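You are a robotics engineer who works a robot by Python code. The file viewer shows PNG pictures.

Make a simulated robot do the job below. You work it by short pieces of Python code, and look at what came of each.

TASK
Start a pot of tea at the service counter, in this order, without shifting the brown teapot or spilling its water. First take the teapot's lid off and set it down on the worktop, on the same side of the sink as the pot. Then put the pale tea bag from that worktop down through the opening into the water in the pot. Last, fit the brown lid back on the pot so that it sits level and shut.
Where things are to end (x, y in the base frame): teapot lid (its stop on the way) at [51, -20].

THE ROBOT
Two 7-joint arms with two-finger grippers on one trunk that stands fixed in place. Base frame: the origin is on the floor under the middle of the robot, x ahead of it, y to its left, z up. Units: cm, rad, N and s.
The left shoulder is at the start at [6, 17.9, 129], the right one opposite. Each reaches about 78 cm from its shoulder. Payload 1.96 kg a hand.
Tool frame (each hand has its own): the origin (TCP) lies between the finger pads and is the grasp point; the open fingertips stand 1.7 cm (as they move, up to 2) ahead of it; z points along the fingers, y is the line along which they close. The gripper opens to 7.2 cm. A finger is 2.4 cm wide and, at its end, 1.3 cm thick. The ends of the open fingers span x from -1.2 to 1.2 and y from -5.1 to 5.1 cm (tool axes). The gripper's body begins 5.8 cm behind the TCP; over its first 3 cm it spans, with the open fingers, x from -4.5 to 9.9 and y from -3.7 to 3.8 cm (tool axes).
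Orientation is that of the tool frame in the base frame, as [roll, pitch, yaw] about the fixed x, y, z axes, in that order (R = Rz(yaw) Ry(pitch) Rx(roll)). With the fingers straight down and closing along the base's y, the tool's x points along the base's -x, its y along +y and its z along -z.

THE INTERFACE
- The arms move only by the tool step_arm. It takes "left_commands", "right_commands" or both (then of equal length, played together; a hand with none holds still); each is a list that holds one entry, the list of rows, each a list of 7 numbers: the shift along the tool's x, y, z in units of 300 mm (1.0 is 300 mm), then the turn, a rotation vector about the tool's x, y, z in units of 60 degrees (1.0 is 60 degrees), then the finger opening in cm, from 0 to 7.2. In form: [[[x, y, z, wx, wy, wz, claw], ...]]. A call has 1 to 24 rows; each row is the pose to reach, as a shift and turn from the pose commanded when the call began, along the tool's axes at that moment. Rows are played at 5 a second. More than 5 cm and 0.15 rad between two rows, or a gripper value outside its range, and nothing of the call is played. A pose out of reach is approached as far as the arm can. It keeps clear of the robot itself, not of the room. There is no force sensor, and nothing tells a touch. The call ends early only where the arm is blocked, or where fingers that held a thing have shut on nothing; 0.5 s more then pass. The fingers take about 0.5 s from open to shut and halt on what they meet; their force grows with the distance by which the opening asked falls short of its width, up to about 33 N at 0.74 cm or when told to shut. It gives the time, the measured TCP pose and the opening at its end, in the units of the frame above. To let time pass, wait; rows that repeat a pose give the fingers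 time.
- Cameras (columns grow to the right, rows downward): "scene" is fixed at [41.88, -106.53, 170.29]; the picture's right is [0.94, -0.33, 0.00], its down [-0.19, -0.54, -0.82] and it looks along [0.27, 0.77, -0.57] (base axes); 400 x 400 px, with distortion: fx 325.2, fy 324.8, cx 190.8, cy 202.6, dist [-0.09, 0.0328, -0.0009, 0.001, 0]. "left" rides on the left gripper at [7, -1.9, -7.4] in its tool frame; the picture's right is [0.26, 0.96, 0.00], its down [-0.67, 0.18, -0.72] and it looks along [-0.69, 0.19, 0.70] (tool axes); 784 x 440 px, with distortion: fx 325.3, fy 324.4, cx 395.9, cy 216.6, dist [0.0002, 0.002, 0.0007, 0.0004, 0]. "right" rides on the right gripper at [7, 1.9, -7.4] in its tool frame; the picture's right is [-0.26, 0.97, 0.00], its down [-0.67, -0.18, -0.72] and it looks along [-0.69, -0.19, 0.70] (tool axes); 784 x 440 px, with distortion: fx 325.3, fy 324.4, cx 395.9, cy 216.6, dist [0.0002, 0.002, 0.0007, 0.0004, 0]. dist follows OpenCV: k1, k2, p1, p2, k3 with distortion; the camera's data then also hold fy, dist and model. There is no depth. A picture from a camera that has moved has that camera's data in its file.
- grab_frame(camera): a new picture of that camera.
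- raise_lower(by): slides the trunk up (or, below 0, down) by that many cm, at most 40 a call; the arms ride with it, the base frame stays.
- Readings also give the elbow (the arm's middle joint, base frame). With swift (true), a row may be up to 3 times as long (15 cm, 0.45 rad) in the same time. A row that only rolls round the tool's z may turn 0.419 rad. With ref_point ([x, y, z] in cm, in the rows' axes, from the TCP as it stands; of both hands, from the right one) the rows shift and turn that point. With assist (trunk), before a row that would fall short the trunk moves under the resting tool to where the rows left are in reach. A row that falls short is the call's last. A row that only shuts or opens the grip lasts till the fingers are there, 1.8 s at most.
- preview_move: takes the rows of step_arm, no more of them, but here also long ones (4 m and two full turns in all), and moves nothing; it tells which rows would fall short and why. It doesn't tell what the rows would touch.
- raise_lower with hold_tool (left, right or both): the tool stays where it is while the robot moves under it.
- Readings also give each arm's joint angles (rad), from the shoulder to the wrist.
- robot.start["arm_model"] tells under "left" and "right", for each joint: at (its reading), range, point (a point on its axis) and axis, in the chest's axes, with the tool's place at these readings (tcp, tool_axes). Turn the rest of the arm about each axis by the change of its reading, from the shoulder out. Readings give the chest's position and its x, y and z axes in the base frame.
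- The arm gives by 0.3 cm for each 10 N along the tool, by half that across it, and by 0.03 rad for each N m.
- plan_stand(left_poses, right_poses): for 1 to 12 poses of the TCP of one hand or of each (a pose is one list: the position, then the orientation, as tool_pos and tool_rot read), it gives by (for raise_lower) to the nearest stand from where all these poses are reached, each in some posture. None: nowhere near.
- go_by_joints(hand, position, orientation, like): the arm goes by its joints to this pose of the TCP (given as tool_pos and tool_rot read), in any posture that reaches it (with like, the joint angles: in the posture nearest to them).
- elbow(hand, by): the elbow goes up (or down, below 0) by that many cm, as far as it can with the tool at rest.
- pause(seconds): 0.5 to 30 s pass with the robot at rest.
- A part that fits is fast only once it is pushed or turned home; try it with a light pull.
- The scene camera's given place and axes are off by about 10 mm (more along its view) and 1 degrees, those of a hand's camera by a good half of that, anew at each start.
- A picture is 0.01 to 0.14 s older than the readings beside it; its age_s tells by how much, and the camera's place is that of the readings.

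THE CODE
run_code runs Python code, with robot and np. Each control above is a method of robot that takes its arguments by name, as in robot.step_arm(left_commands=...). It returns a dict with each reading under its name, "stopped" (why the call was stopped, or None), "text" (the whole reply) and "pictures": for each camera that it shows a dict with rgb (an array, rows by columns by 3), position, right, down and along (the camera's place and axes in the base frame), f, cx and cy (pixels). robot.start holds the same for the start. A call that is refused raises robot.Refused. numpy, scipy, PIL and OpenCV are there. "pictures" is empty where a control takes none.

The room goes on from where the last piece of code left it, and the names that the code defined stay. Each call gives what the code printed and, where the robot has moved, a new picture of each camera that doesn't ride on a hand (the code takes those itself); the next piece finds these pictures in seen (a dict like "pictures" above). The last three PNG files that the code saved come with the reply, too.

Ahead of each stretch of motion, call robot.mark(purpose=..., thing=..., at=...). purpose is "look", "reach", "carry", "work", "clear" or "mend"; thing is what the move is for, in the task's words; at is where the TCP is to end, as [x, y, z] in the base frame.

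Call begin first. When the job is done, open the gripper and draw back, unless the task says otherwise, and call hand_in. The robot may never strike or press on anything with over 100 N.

Request:
begin()

```text
The code runs in /workdir/runs/start0.
t: 0.0
left_tool_pos: [38.32, 12.33, 121.96]
left_tool_rot: [3.141, 0.001, 3.142]
left_width: 7.23
left_joint angles: [-0.141, 0.056, 0.031, 2.122, -0.002, 0.96, 0.175]
left_elbow: [10.94, 17.19, 155.75]
right_tool_pos: [36.73, -16.44, 121.85]
right_tool_rot: [3.141, -0.003, 3.141]
right_width: 7.2
right_joint angles: [0.063, -0.014, 0.108, 2.201, 0.002, 0.955, 0.044]
right_elbow: [8.88, -17.47, 156.19]
trunk travel left (down, up): [-83.5, 15.5]
chest position: [0.21, 0.18, 128.88]
chest axes: [[1.0, 0.0004, -0.0011], [-0.0004, 1.0, 0.0001], [0.0011, -0.0001, 1.0]]
at 0 s; pictures: scene
```

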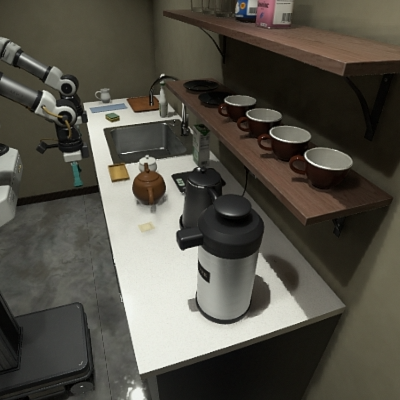

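```python
from PIL import Image
import cv2, json
print({k:v for k,v in robot.start.items() if k not in('pictures','text')})
P={}
for c in ['scene','left','right']:
    r=robot.grab_frame(camera=c)
    p=r['pictures'][c];P[c]=p
    print(c,{k:v for k,v in p.items() if k!='rgb'})
    im=Image.fromarray(p['rgb'])
    if c=='scene': im=im.resize((1200,1200),Image.LANCZOS)
    else: im=im.resize((1568,880),Image.LANCZOS)
    im.save(c+'.png')
```

```text
{'stopped': None, 't': 0.0, 'left_tool_pos': [38.32, 12.33, 121.96], 'left_tool_rot': [3.141, 0.001, 3.142], 'left_width': 7.23, 'left_joint angles': [-0.141, 0.056, 0.031, 2.122, -0.002, 0.96, 0.175], 'left_elbow': [10.94, 17.19, 155.75], 'right_tool_pos': [36.73, -16.44, 121.85], 'right_tool_rot': [3.141, -0.003, 3.141], 'right_width': 7.2, 'right_joint angles': [0.063, -0.014, 0.108, 2.201, 0.002, 0.955, 0.044], 'right_elbow': [8.88, -17.47, 156.19], 'trunk travel left (down, up)': [-83.5, 15.5], 'chest position': [0.21, 0.18, 128.88], 'chest axes': [[1.0, 0.0004, -0.0011], [-0.0004, 1.0, 0.0001], [0.0011, -0.0001, 1.0]], 'arm_model': {'left': {'at': [-0.14085, 0.05655, 0.03142, 2.12249, -0.00227, 0.96011, 0.17401], 'range': [[-2.25147, 2.25147], [-0.31416, 2.70526], [-2.56563, 2.56563], [0.03491, 2.56563], [-2.86234, 2.86234], [-2.00713, 0.95993], [-3.00197, 3.00197]], 'point': [[5.86, 17.87, -9.96], [5.85, 17.87, 0.04], [6.3, 17.8, 8.13], [10.73, 17.06, 26.8], [20.78, 15.31, 23.93], [38.0, 12.29, 11.78], [38.03, 12.29, 4.78]], 'axis': [[-0.0011, 0.0001, 1.0], [0.1404, 0.9901, 0.0001], [-0.0548, 0.0078, -0.9985], [0.1715, 0.9852, -0.0017], [-0.809, 0.1418, 0.5705], [0.1727, 0.985, 0.0002], [-0.0036, 0.0005, 1.0]], 'slides': [False, False, False, False, False, False, False], 'tcp': [38.07, 12.28, -7.02], 'tool_axes': [[-1.0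, -0.0003, -0.0036], [-0.0003, 1.0, -0.0005], [0.0036, -0.0005, -1.0]]}, 'right': {'at': [0.06318, -0.01484, 0.10856, 2.20138, 0.00192, 0.95487, 0.04398], 'range': [[-2.25147, 2.25147], [-0.31416, 2.70526], [-2.56563, 2.56563], [0.03491, 2.56563], [-2.86234, 2.86234], [-2.00713, 0.95993], [-3.00197, 3.00197]], 'point': [[5.86, -17.84, -9.95], [5.85, -17.84, 0.05], [5.72, -17.83, 8.14], [8.88, -17.66, 27.09], [19.04, -17.2, 24.14], [36.42, -16.43, 11.86], [36.42, -16.43, 4.86]], 'axis': [[0.0011, -0.0001, -1.0], [0.0631, 0.998, 0.0], [-0.0159, 0.001, 0.9999], [-0.0454, 0.999, -0.0017], [0.8161, 0.0361, -0.5768], [-0.0443, 0.999, -0.0002], [0.0012, -0.0001, -1.0]], 'slides': [False, False, False, False, False, False, False], 'tcp': [36.44, -16.44, -6.94], 'tool_axes': [[-1.0, -0.0004, -0.0012], [-0.0004, 1.0, -0.0001], [0.0012, -0.0001, -1.0]]}}}
scene {'position': array([  41.88, -106.53,  170.29]), 'right': array([ 0.9426, -0.334 ,  0.    ]), 'down': array([-0.1904, -0.5374, -0.8216]), 'along': array([ 0.2744,  0.7744, -0.5701]), 'f': 325.2, 'cx': 190.8, 'cy': 202.6, 'fy': 324.8, 'dist': array([-0.09  ,  0.0328, -0.0009,  0.001 ,  0.    ]), 'model': 'radial', 'age_s': 0.042}
left {'position': array([ 31.45,  10.42, 129.33]), 'right': array([-0.2629,  0.9648, -0.0013]), 'down': array([0.6728, 0.1844, 0.7164]), 'along': array([ 0.6915,  0.1874, -0.6977]), 'f': 325.3, 'cx': 395.9, 'cy': 216.6, 'fy': 324.4, 'dist': array([0.0002, 0.002 , 0.0007, 0.0004, 0.    ]), 'model': 'radial', 'age_s': 0.028}
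right {'position': array([ 29.66, -14.59, 129.27]), 'right': array([ 2.617e-01,  9.652e-01, -8.000e-04]), 'down': array([ 0.6757, -0.1826,  0.7142]), 'along': array([ 0.6892, -0.1874, -0.6999]), 'f': 325.3, 'cx': 395.9, 'cy': 216.6, 'fy': 324.4, 'dist': array([0.0002, 0.002 , 0.0007, 0.0004, 0.    ]), 'model': 'radial', 'age_s': 0.044}
at 0 s; pictures: scene.png, left.png, right.png
```

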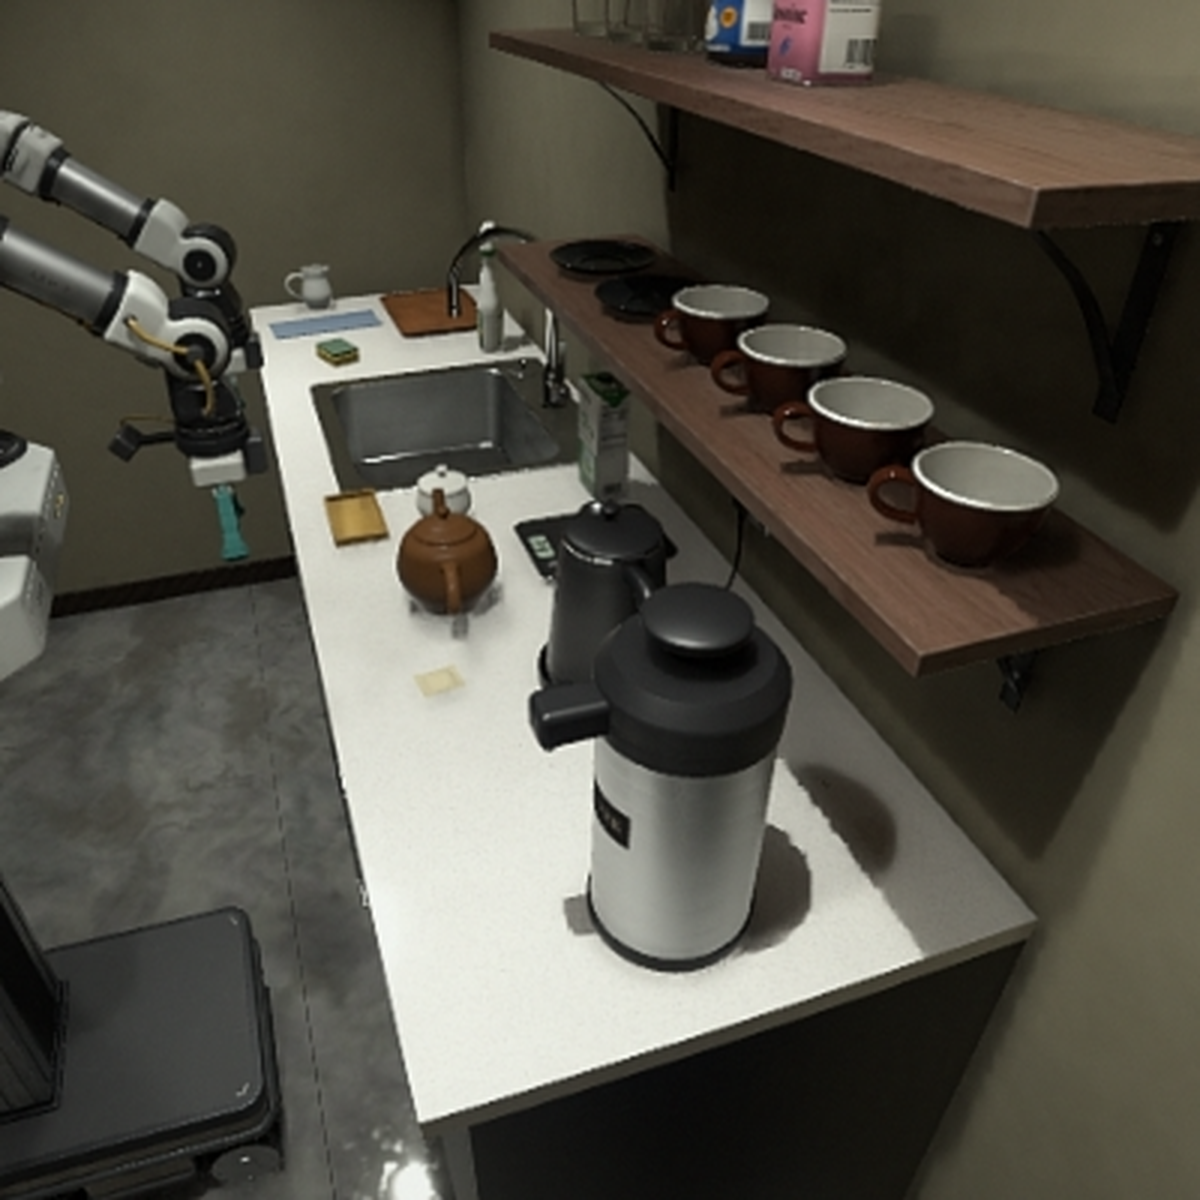

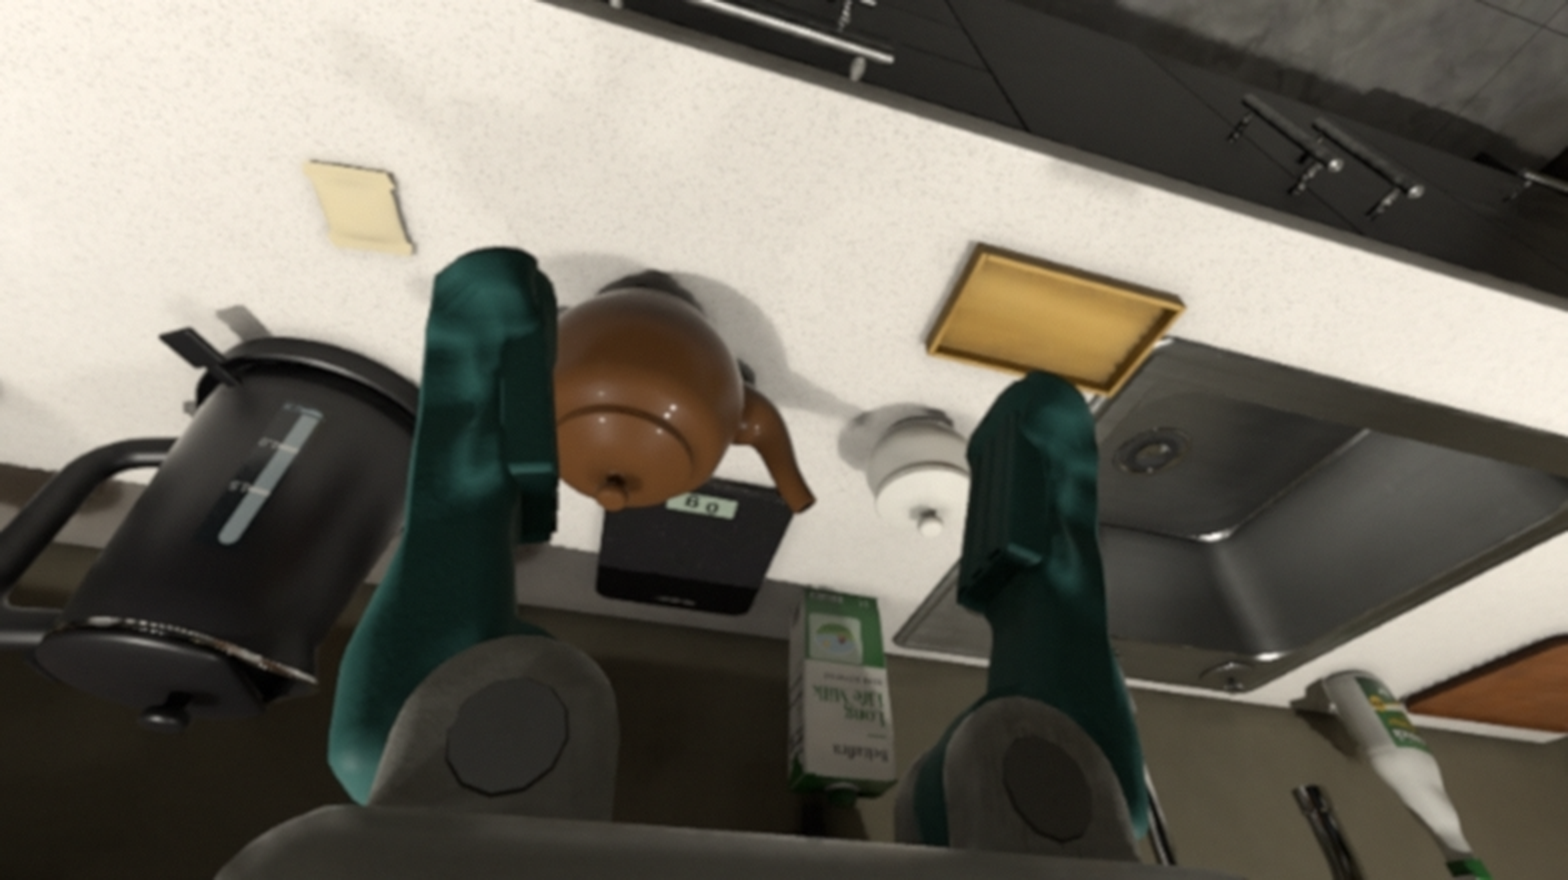

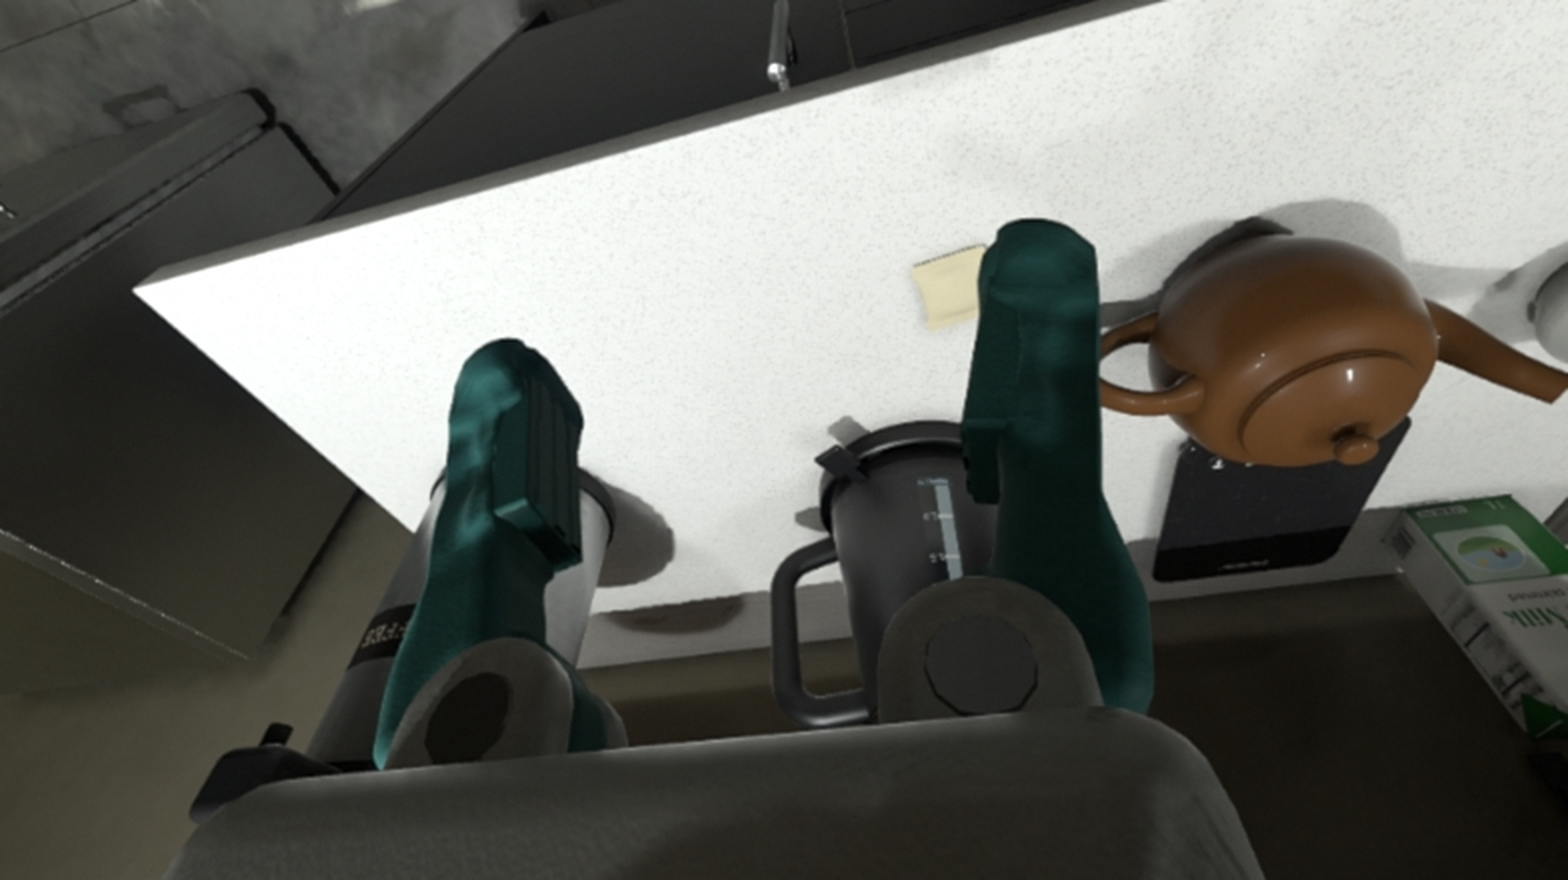

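```python
from scipy.spatial.transform import Rotation as Rot
from PIL import ImageDraw
def Kof(p): return np.array([[p['f'],0,p['cx']],[0,p.get('fy',p['f']),p['cy']],[0,0,1.]])
def Rof(p): return np.array([p['right'],p['down'],p['along']]).T
def ray(p,u,v):
    x=cv2.undistortPoints(np.array([[[u,v]]],float),Kof(p),np.array(p['dist'],float))[0,0]
    d=Rof(p)@np.array([x[0],x[1],1]);return np.array(p['position'],float),d/np.linalg.norm(d)
def proj(p,X):
    X=np.atleast_2d(np.array(X,float));c=(X-p['position'])@Rof(p)
    return cv2.projectPoints(c,np.zeros(3),np.zeros(3),Kof(p),np.array(p['dist'],float))[0][:,0]
def onz(p,u,v,z):
    o,d=ray(p,u,v);return o+d*(z-o[2])/d[2]
def tri(obs):
    A=np.zeros((3,3));b=np.zeros(3)
    for p,u,v in obs:
        o,d=ray(p,u,v);M=np.eye(3)-np.outer(d,d);A+=M;b+=M@o
    X=np.linalg.solve(A,b)
    return X,[np.round(proj(p,X)[0]-[u,v],1) for p,u,v in obs]
def crop(p,box,s,name,pts=None,grid=10,gain=1):
    x0,y0,x1,y1=box
    a=p['rgb']
    if gain!=1: a=np.clip(255*(a/255.)**(1/gain),0,255).astype(np.uint8)
    im=Image.fromarray(a).crop(box).resize(((x1-x0)*s,(y1-y0)*s),Image.BICUBIC)
    d=ImageDraw.Draw(im)
    for x in range((x0//grid+1)*grid,x1,grid):
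        X=(x-x0+.5)*s;d.line([(X,0),(X,8)],fill='red');d.text((X-8,9),str(x),fill='red')
    for y in range((y0//grid+1)*grid,y1,grid):
        Y=(y-y0+.5)*s;d.line([(0,Y),(8,Y)],fill='red');d.text((10,Y-5),str(y),fill='red')
    if pts is not None:
        for u,v in pts:
            X=(u-x0+.5)*s;Y=(v-y0+.5)*s;d.ellipse([X-1.5,Y-1.5,X+1.5,Y+1.5],fill='cyan')
    im.save(name)
crop(P['scene'],(100,140,200,240),10,'a.png')
crop(P['left'],(140,60,420,280),5,'b.png')
crop(P['right'],(440,90,784,260),4,'c.png')
```

```text
at 0 s; pictures: a.png, b.png, c.png
```

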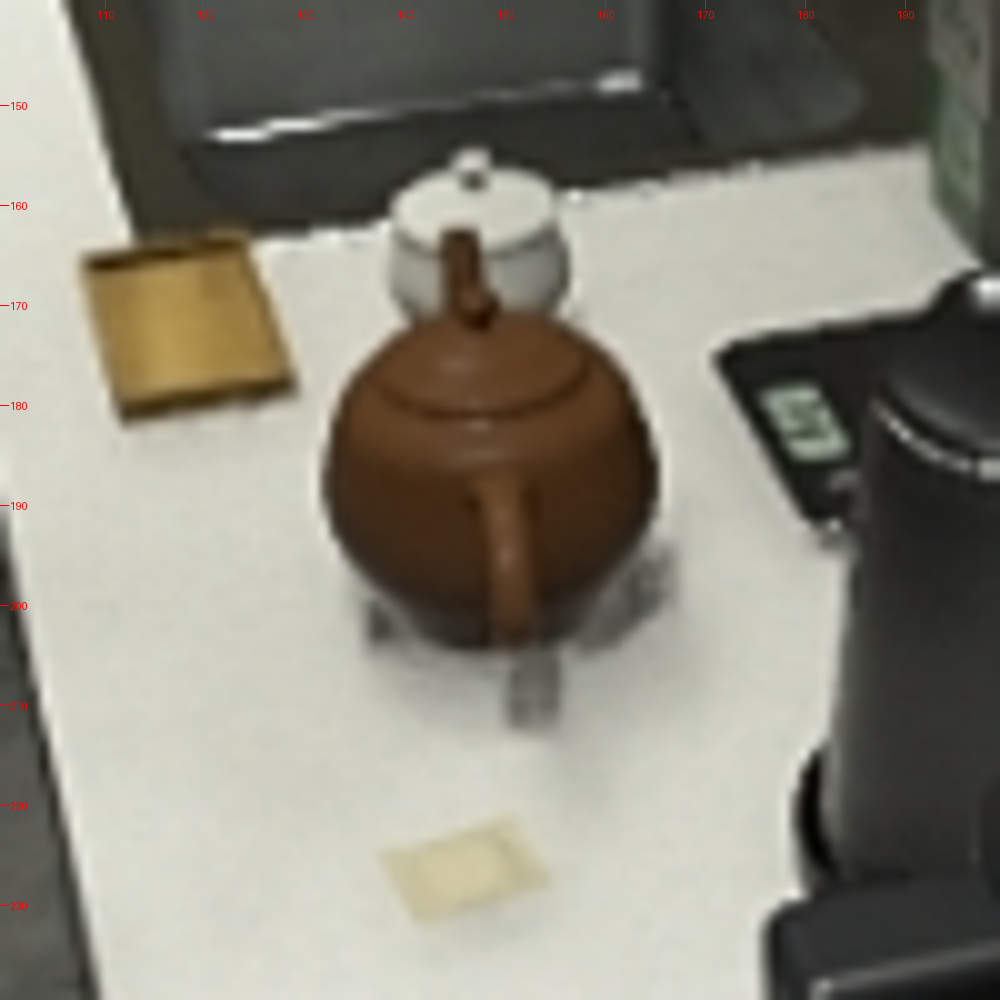

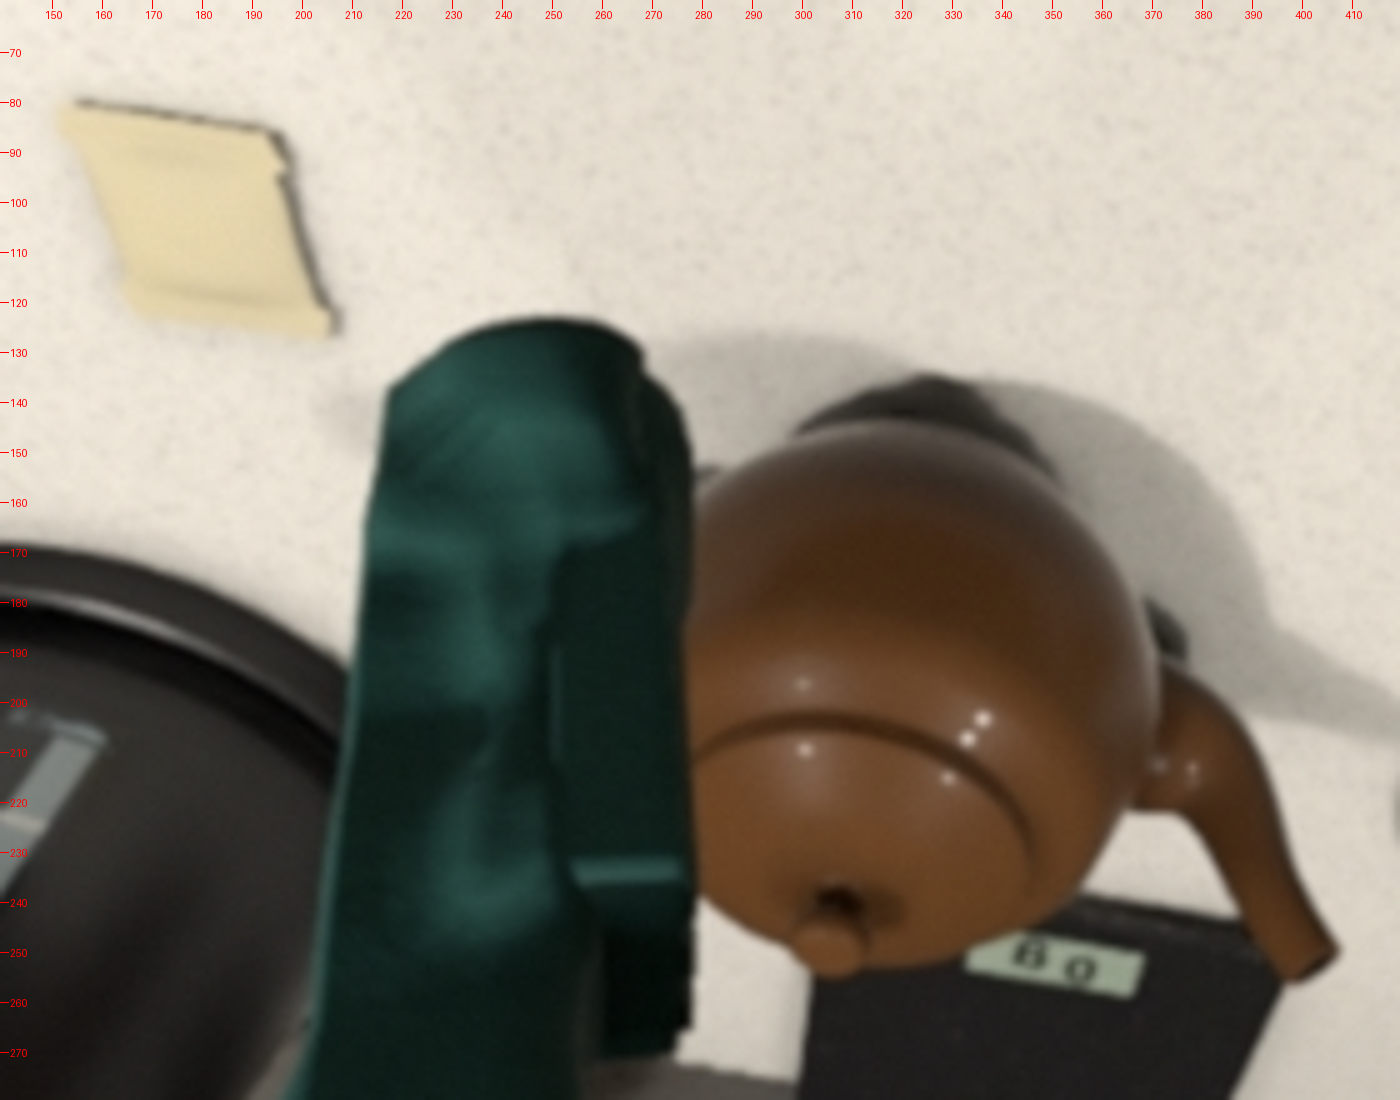

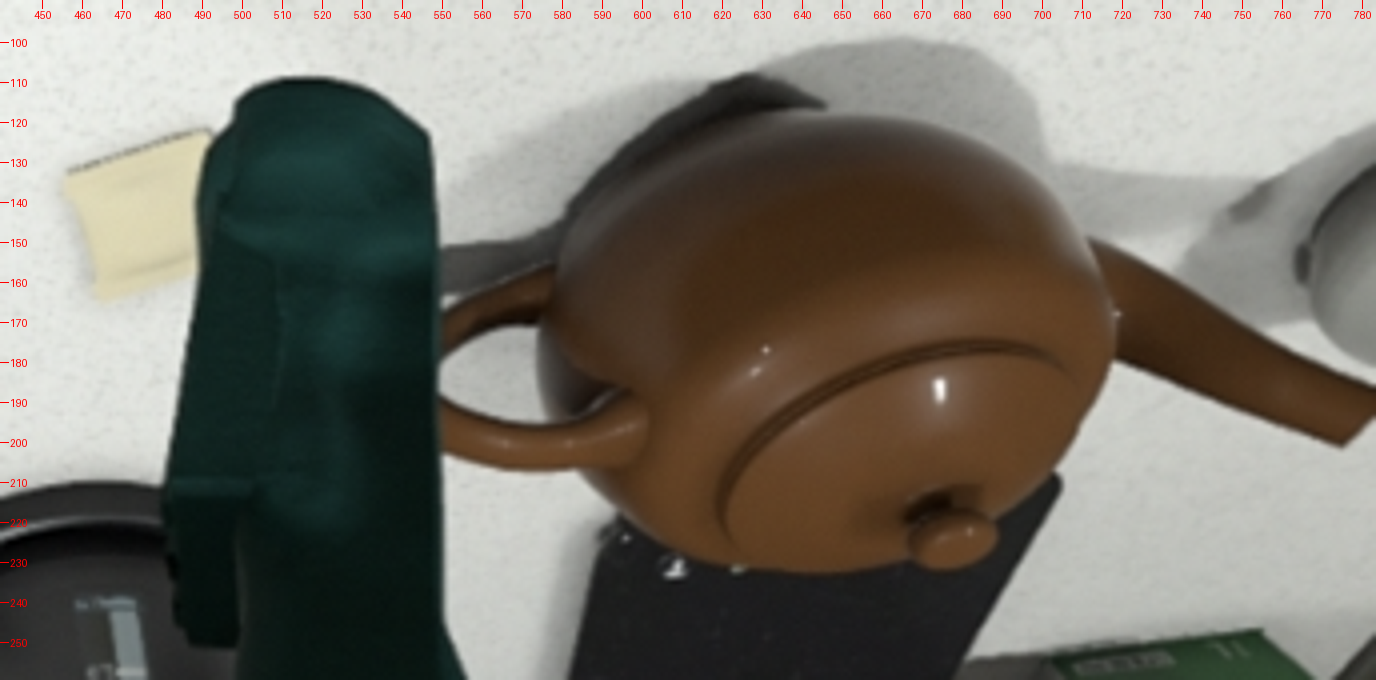

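```python
L,Rr,S=P['left'],P['right'],P['scene']
np.set_printoptions(precision=2,suppress=True)
print('knob',tri([(L,305.2,248.7),(Rr,677.7,224)]),tri([(L,305.2,248.7),(Rr,677.7,224),(S,147,169.5)]))
print('bag near -y',tri([(L,151,81),(Rr,455.5,133)]),tri([(L,151,81),(Rr,455.5,133),(S,141.3,231.7)]))
print('bag near +y',tri([(L,193,86.5),(Rr,491.5,122)]),tri([(L,193,86.5),(Rr,491.5,122),(S,137.2,224.5)]))
print('bag far -y',tri([(L,166,123),(Rr,464,165)]),tri([(L,166,123),(Rr,464,165),(S,154.7,227.7)]))
print('bag far +y',tri([(L,206,127),(S,150.5,221.2)]))
print('spout',tri([(L,402,253),(Rr,781,195)]),tri([(L,402,253),(Rr,781,195),(S,145.3,162.7)]))
for z in [90,92,94,96,98]:
    print(z,[onz(L,*q,z) for q in [(270,1),(783,152)]],[onz(Rr,*q,z) for q in [(67,145),(580,1)]],onz(S,139.5,373.5,z),onz(S,83.5,103,z))
```

```text
knob (array([ 62.62,   8.03, 105.43]), [array([ 0.6, -2.8]), array([0.9, 3. ])]) (array([ 63.24,   8.3 , 105.54]), [array([2.3, 1.5]), array([2.3, 7.1]), array([-1. ,  2.2])])
bag near -y (array([ 54.29, -13.02,  91.22]), [array([ 0.3, -3. ]), array([0.4, 2.6])]) (array([ 54.63, -12.78,  91.76]), [array([1. , 2.2]), array([3.1, 6.5]), array([-2.2,  2.3])])
bag near +y (array([53.71, -8.34, 91.38]), [array([ 0.3, -2.3]), array([0.3, 2.1])]) (array([54.07, -8.14, 91.85]), [array([0.9, 2.8]), array([2.8, 6.1]), array([-2.1,  2.2])])
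bag far -y (array([ 59.82, -12.55,  91.24]), [array([ 0.4, -2.5]), array([0.4, 2.3])]) (array([ 60.04, -12.29,  91.82]), [array([0.7, 1.7]), array([2.9, 5.5]), array([-1.9,  2.3])])
bag far +y (array([59.82, -7.44, 91.91]), [array([0.9, 5.4]), array([-1.3,  1.2])])
spout (array([ 64.32,  20.24, 102.35]), [array([ 0.4, -2. ]), array([0.7, 2.4])]) (array([ 65.16,  20.74, 102.22]), [array([2.2, 1.5]), array([1. , 6.1]), array([-0.9,  1.8])])
90 [array([43.03,  0.06, 90.  ]), array([42.96, 70.8 , 90.  ])] [array([ 42.28, -66.  ,  90.  ]), array([42.63,  1.43, 90.  ])] [ 43.33 -63.95  90.  ] [ 46.23 163.22  90.  ]
92 [array([42.45,  0.59, 92.  ]), array([42.38, 67.73, 92.  ])] [array([ 41.64, -63.38,  92.  ]), array([41.97,  0.62, 92.  ])] [ 43.3  -65.01  92.  ] [ 46.12 156.5   92.  ]
94 [array([41.86,  1.12, 94.  ]), array([41.79, 64.66, 94.  ])] [array([ 40.99, -60.76,  94.  ]), array([41.31, -0.2 , 94.  ])] [ 43.26 -66.07  94.  ] [ 46.02 149.78  94.  ]
96 [array([41.27,  1.64, 96.  ]), array([41.21, 61.58, 96.  ])] [array([ 40.35, -58.14,  96.  ]), array([40.65, -1.01, 96.  ])] [ 43.22 -67.13  96.  ] [ 45.91 143.06  96.  ]
98 [array([40.68,  2.17, 98.  ]), array([40.62, 58.51, 98.  ])] [array([ 39.71, -55.53,  98.  ]), array([39.99, -1.83, 98.  ])] [ 43.19 -68.2   98.  ] [ 45.8  136.34  98.  ]
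at 0 s; pictures: none, as the robot has not moved
```

```python
print('kettle knob',tri([(L,83,358),(S,201,169)]))
print('kettle switch',tri([(L,88,167),(Rr,412,226)]))
print('airpot spout',tri([(Rr,139,364),(S,183,250)]))
print('airpot base',onz(S,223,322,91.5),onz(S,196,300,91.5),onz(S,251,298,91.5))
print('corner',onz(S,345,305,91.5))
for z in [115,120,125,130]: print('shelf',z,onz(S,306,219,z),onz(S,392,197,z),onz(S,166,82,z))
print('lid place', proj(S,[51,-20,91.3]),proj(Rr,[51,-20,91.3]))
crop(Rr,(200,150,320,300),8,'a.png',gain=1.8)
crop(Rr,(460,100,580,270),7,'b.png',gain=1.8)
def toolR(yaw,tilt):
    # yaw: heading of the hand (deg), tilt: fingers lean forward along heading (deg)
    R0=np.diag([-1.,1,-1])
    return Rot.from_euler('z',yaw,degrees=True).as_matrix()@Rot.from_euler('y',-tilt,degrees=True).as_matrix()@R0
def rpy(R): return list(Rot.from_matrix(R).as_euler('xyz'))
print(toolR(20,25))
for tilt in [10,15,20,25,30]:
    print(tilt,robot.plan_stand(right_poses=[[62.6,8,105.5]+rpy(toolR(22,tilt)),[62.6,8,112]+rpy(toolR(22,tilt)),[51,-20,95]+rpy(toolR(0,tilt)),[57,-10,93]+rpy(toolR(5,0))])['text'])
```

```text
kettle knob (array([ 78.19, -14.24, 115.2 ]), [array([-0. ,  4.1]), array([-0.4,  1.3])])
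kettle switch (array([ 67.37, -22.12,  94.25]), [array([ 0.7, -2.5]), array([0.4, 2.1])])
airpot spout (array([ 58.84, -51.85, 116.02]), [array([3.3, 5.2]), array([-1.7,  2.4])])
airpot base [ 68.66 -57.91  91.5 ] [ 64.2  -48.16  91.5 ] [ 80.02 -53.08  91.5 ]
corner [105.13 -65.31  91.5 ]
shelf 115 [ 96.26 -49.86 115.  ] [129.27 -49.74 115.  ] [ 99.62 105.4  115.  ]
shelf 120 [ 91.34 -54.99 120.  ] [121.36 -54.88 120.  ] [ 94.4   86.24 120.  ]
shelf 125 [ 86.42 -60.11 125.  ] [113.46 -60.01 125.  ] [ 89.18  67.07 125.  ]
shelf 130 [ 81.5  -65.24 130.  ] [105.56 -65.15 130.  ] [ 83.96  47.91 130.  ]
lid place [[133.47 249.58]] [[398.93 126.83]]
[[-0.85 -0.34  0.4 ]
 [-0.31  0.94  0.14]
 [-0.42  0.   -0.91]]
10 by: None
15 by: None
20 by: None
25 by: -10.0
30 by: -10.0
at 0 s; pictures: scene, a.png, b.png
```

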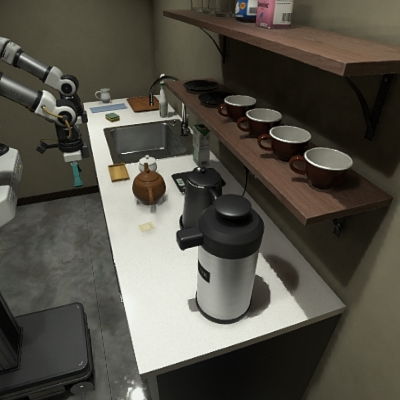

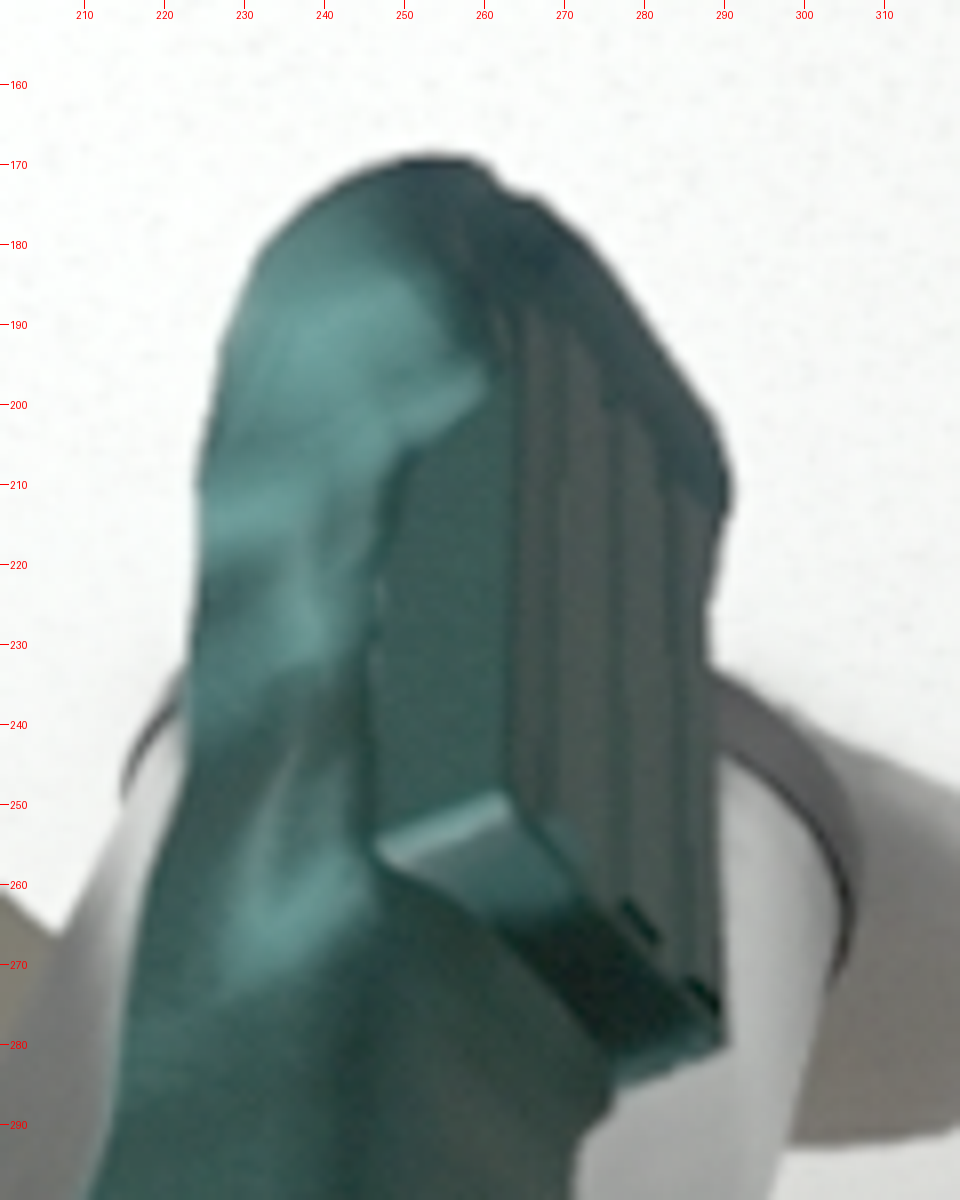

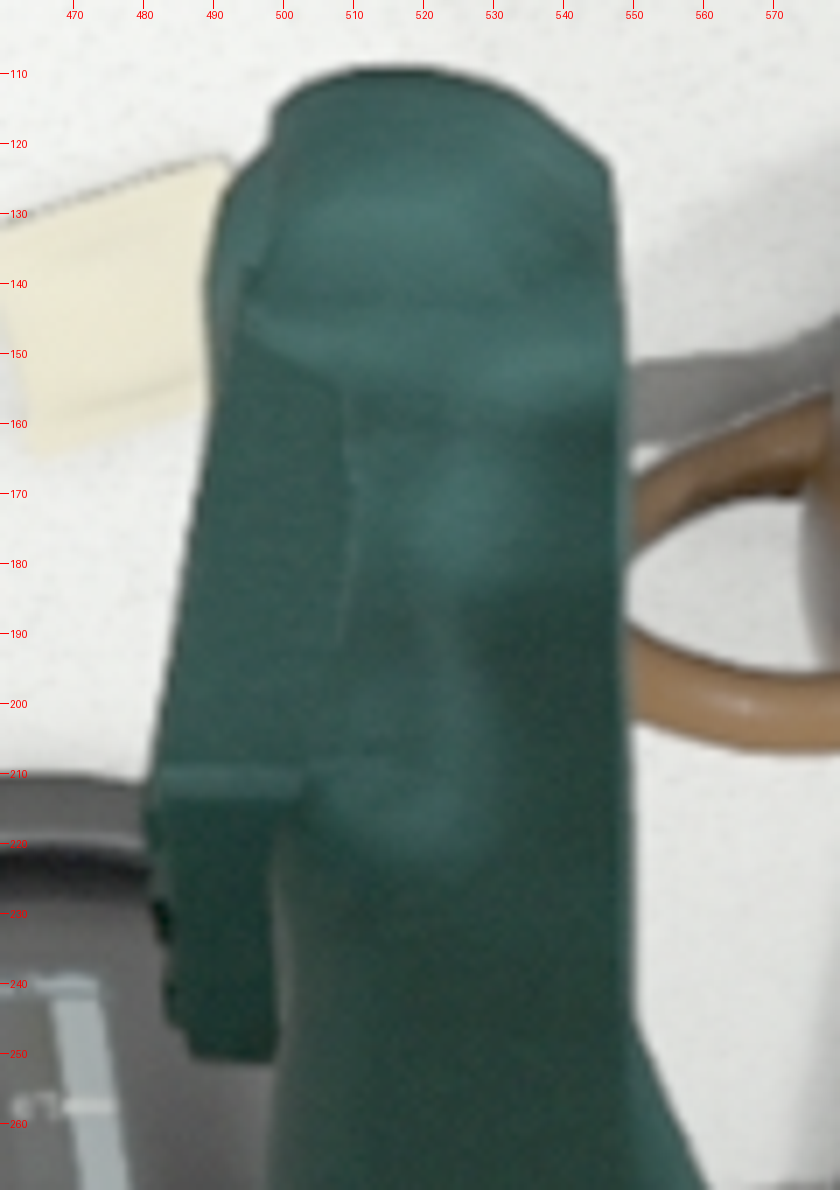

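```python
ST=dict(robot.start)
def pose(h='right',st=None):
    st=st or ST
    return np.array(st[h+'_tool_pos'],float),Rot.from_euler('xyz',st[h+'_tool_rot']).as_matrix()
def row(p,R,w,base):
    p0,R0=base
    return [float(v) for v in list(R0.T@(np.array(p)-p0)/30)+list(Rot.from_matrix(R0.T@R).as_rotvec()/(np.pi/3))+[w]]
def prev(ws,h='right'):
    r=robot.preview_move(**{h+'_commands':[[row(p,R,7.2,pose(h)) for p,R in ws]]});return r['text']
for tilt in [15,20,25,30]:
    print('pot',tilt,prev([([55,3,114],toolR(22,tilt)),([62.6,8,105.5],toolR(22,tilt)),([62.6,8,112],toolR(22,tilt)),([51,-20,95],toolR(22,tilt))]))
for tilt in [-10,-5,0,5,10]:
    print('bag',tilt,prev([([55,-10,102],toolR(5,tilt)),([58,-10,93],toolR(5,tilt))]))
# finger pad corners -> tool frame with nominal camera
p0,R0=pose()
for (u,v,y) in [(262.7,249,-3.6),(290.5,280.5,-3.6),(481,209.5,3.6),(486,250.5,3.6)]:
    o,d=ray(Rr,u,v);o=R0.T@(o-p0);d=R0.T@d
    print(o+d*(y-o[1])/d[1])
print(R0.T@(Rr['position']-p0),R0.T@Rof(Rr))
```

```text
pot 15 right hand would fall short: row 3 (row 3: joint 6 at its end (1 is at the shoulder); short by 1.7 cm and 0.0 rad; another posture of the arm reaches the last pose; with assist the robot looks for a place from which the rows are in reach)
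pot 20 every row is in reach
pot 25 every row is in reach
pot 30 every row is in reach
bag -10 right hand would fall short: row 1, 2 (row 1: joint 6 at its end (1 is at the shoulder); short by 5.1 cm and 0.035 rad; another posture of the arm reaches the last pose; with assist the robot looks for a place from which the rows are in reach)
bag -5 right hand would fall short: row 2 (row 2: joint 6 at its end (1 is at the shoulder); short by 1.7 cm and 0.0 rad; another posture of the arm reaches the last pose; with assist the robot looks for a place from which the rows are in reach)
bag 0 every row is in reach
bag 5 every row is in reach
bag 10 every row is in reach
[ 1.18 -3.6  -1.72]
[-0.43 -3.6  -1.74]
[-11.79   3.6   10.69]
[-16.89   3.6   10.52]
[ 7.09  1.85 -7.4 ] [[-0.26 -0.67 -0.69]
 [ 0.97 -0.18 -0.19]
 [ 0.   -0.72  0.7 ]]
at 0 s; pictures: scene
```

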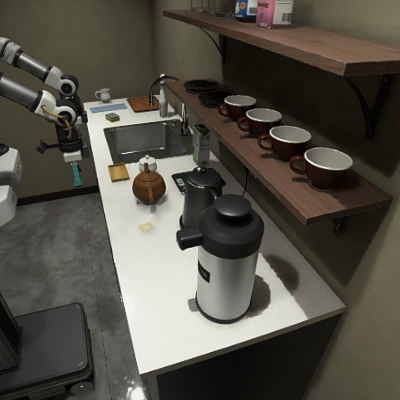

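```python
from scipy.spatial.transform import Slerp
from scipy.interpolate import PchipInterpolator
W=7.2
def path(ws,n,w=None,ease=True,base=None,wspan=(0,1)):
    p0,R0=base or pose()
    ps=np.array([p0]+[np.array(a,float) for a,_ in ws]);Rs=[R0]+[b for _,b in ws]
    rv=np.array([Rot.from_matrix(R0.T@R).as_rotvec() for R in Rs])
    d=np.maximum(np.linalg.norm(np.diff(ps,axis=0),axis=1),np.linalg.norm(np.diff(rv,axis=0),axis=1)*25)+1e-6
    s=np.r_[0,np.cumsum(d)]/d.sum()
    fp=PchipInterpolator(s,ps);fr=PchipInterpolator(s,rv)
    t=np.arange(1,n+1)/n
    if ease: t=0.25*t+0.75*(3*t**2-2*t**3)
    w=W if w is None else w
    out=[]
    for k in t:
        kw=np.clip((k-wspan[0])/(wspan[1]-wspan[0]),0,1)
        out.append(row(fp(k),R0@Rot.from_rotvec(fr(k)).as_matrix(),float(np.clip(W+(w-W)*kw,0,7.2)),(p0,R0)))
    return out
def play(rows,**kw):
    global ST,W
    r=robot.step_arm(right_commands=[rows],**kw);ST=r;W=rows[-1][6]
    print('t',r['t'],r['right_tool_pos'],r['right_tool_rot'],'w',r['right_width'],'stopped',r['stopped'],'chest',r.get('chest position'))
    return r
SH=[]
def snap(tag):
    d={'tag':tag}
    for c in ['right','left','scene']:
        r=robot.grab_frame(camera=c);d[c]=r['pictures'][c]
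    d['pose']=pose(st=r if 'right_tool_pos' in r else ST);d['w']=ST['right_width']
    SH.append(d);return d
def show(p,name,s=2,flip=False):
    im=Image.fromarray(p['rgb']);im=im.resize((im.width*s,im.height*s),Image.LANCZOS)
    if flip: im=im.rotate(180)
    im.save(name)
SH.append({'tag':'start','right':Rr,'left':L,'scene':S,'pose':pose(),'w':7.2})
KN=np.array([62.6,8.2,105.4]);RL=toolR(20,23)
pre=KN-9*RL[:,2]
p0,R0=pose()
mid=p0+(pre-p0)*0.6;Rm=Slerp([0,1],Rot.from_matrix([R0,RL]))(0.6).as_matrix()
robot.mark(purpose='reach',thing='teapot lid',at=[62.3,8.1,106.3])
r=play(path([(mid,Rm)],8,w=6.0));print(r['text']);a=snap('mid')
play(path([(pre,RL)],7,w=4.5));b=snap('pre')
show(a['right'],'a.png');show(b['right'],'b.png');show(b['left'],'c.png')
```

```text
t 2.9 [50.22, -2.6, 116.85] [3.129, 0.244, -2.933] w 6.09 stopped None chest [0.18, 0.03, 128.98]
t: 2.9
left_tool_pos: [38.35, 12.38, 121.98]
left_tool_rot: [3.141, -0.001, 3.142]
left_width: 7.23
left_joint angles: [-0.14, 0.054, 0.031, 2.122, -0.002, 0.962, 0.173]
left_elbow: [10.94, 16.99, 155.8]
right_tool_pos: [50.22, -2.6, 116.85]
right_tool_rot: [3.129, 0.244, -2.933]
right_width: 6.09
right_joint angles: [-0.182, 0.473, 0.194, 1.759, -0.175, 0.679, 0.257]
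right_elbow: [20.98, -14.39, 151.6]
right joints allow a turn about the tool's z of: [3.491, -3.665]
trunk travel left (down, up): [-83.5, 15.5]
chest position: [0.18, 0.03, 128.98]
chest axes: [[1.0, 0.0, -0.0016], [0.0, 1.0, -0.0002], [0.0016, 0.0002, 1.0]]
t 4.6 [59.42, 7.48, 113.8] [3.132, 0.395, -2.794] w 4.47 stopped None chest [0.32, 0.05, 128.89]
at 5 s; pictures: scene, a.png, b.png, c.png
```

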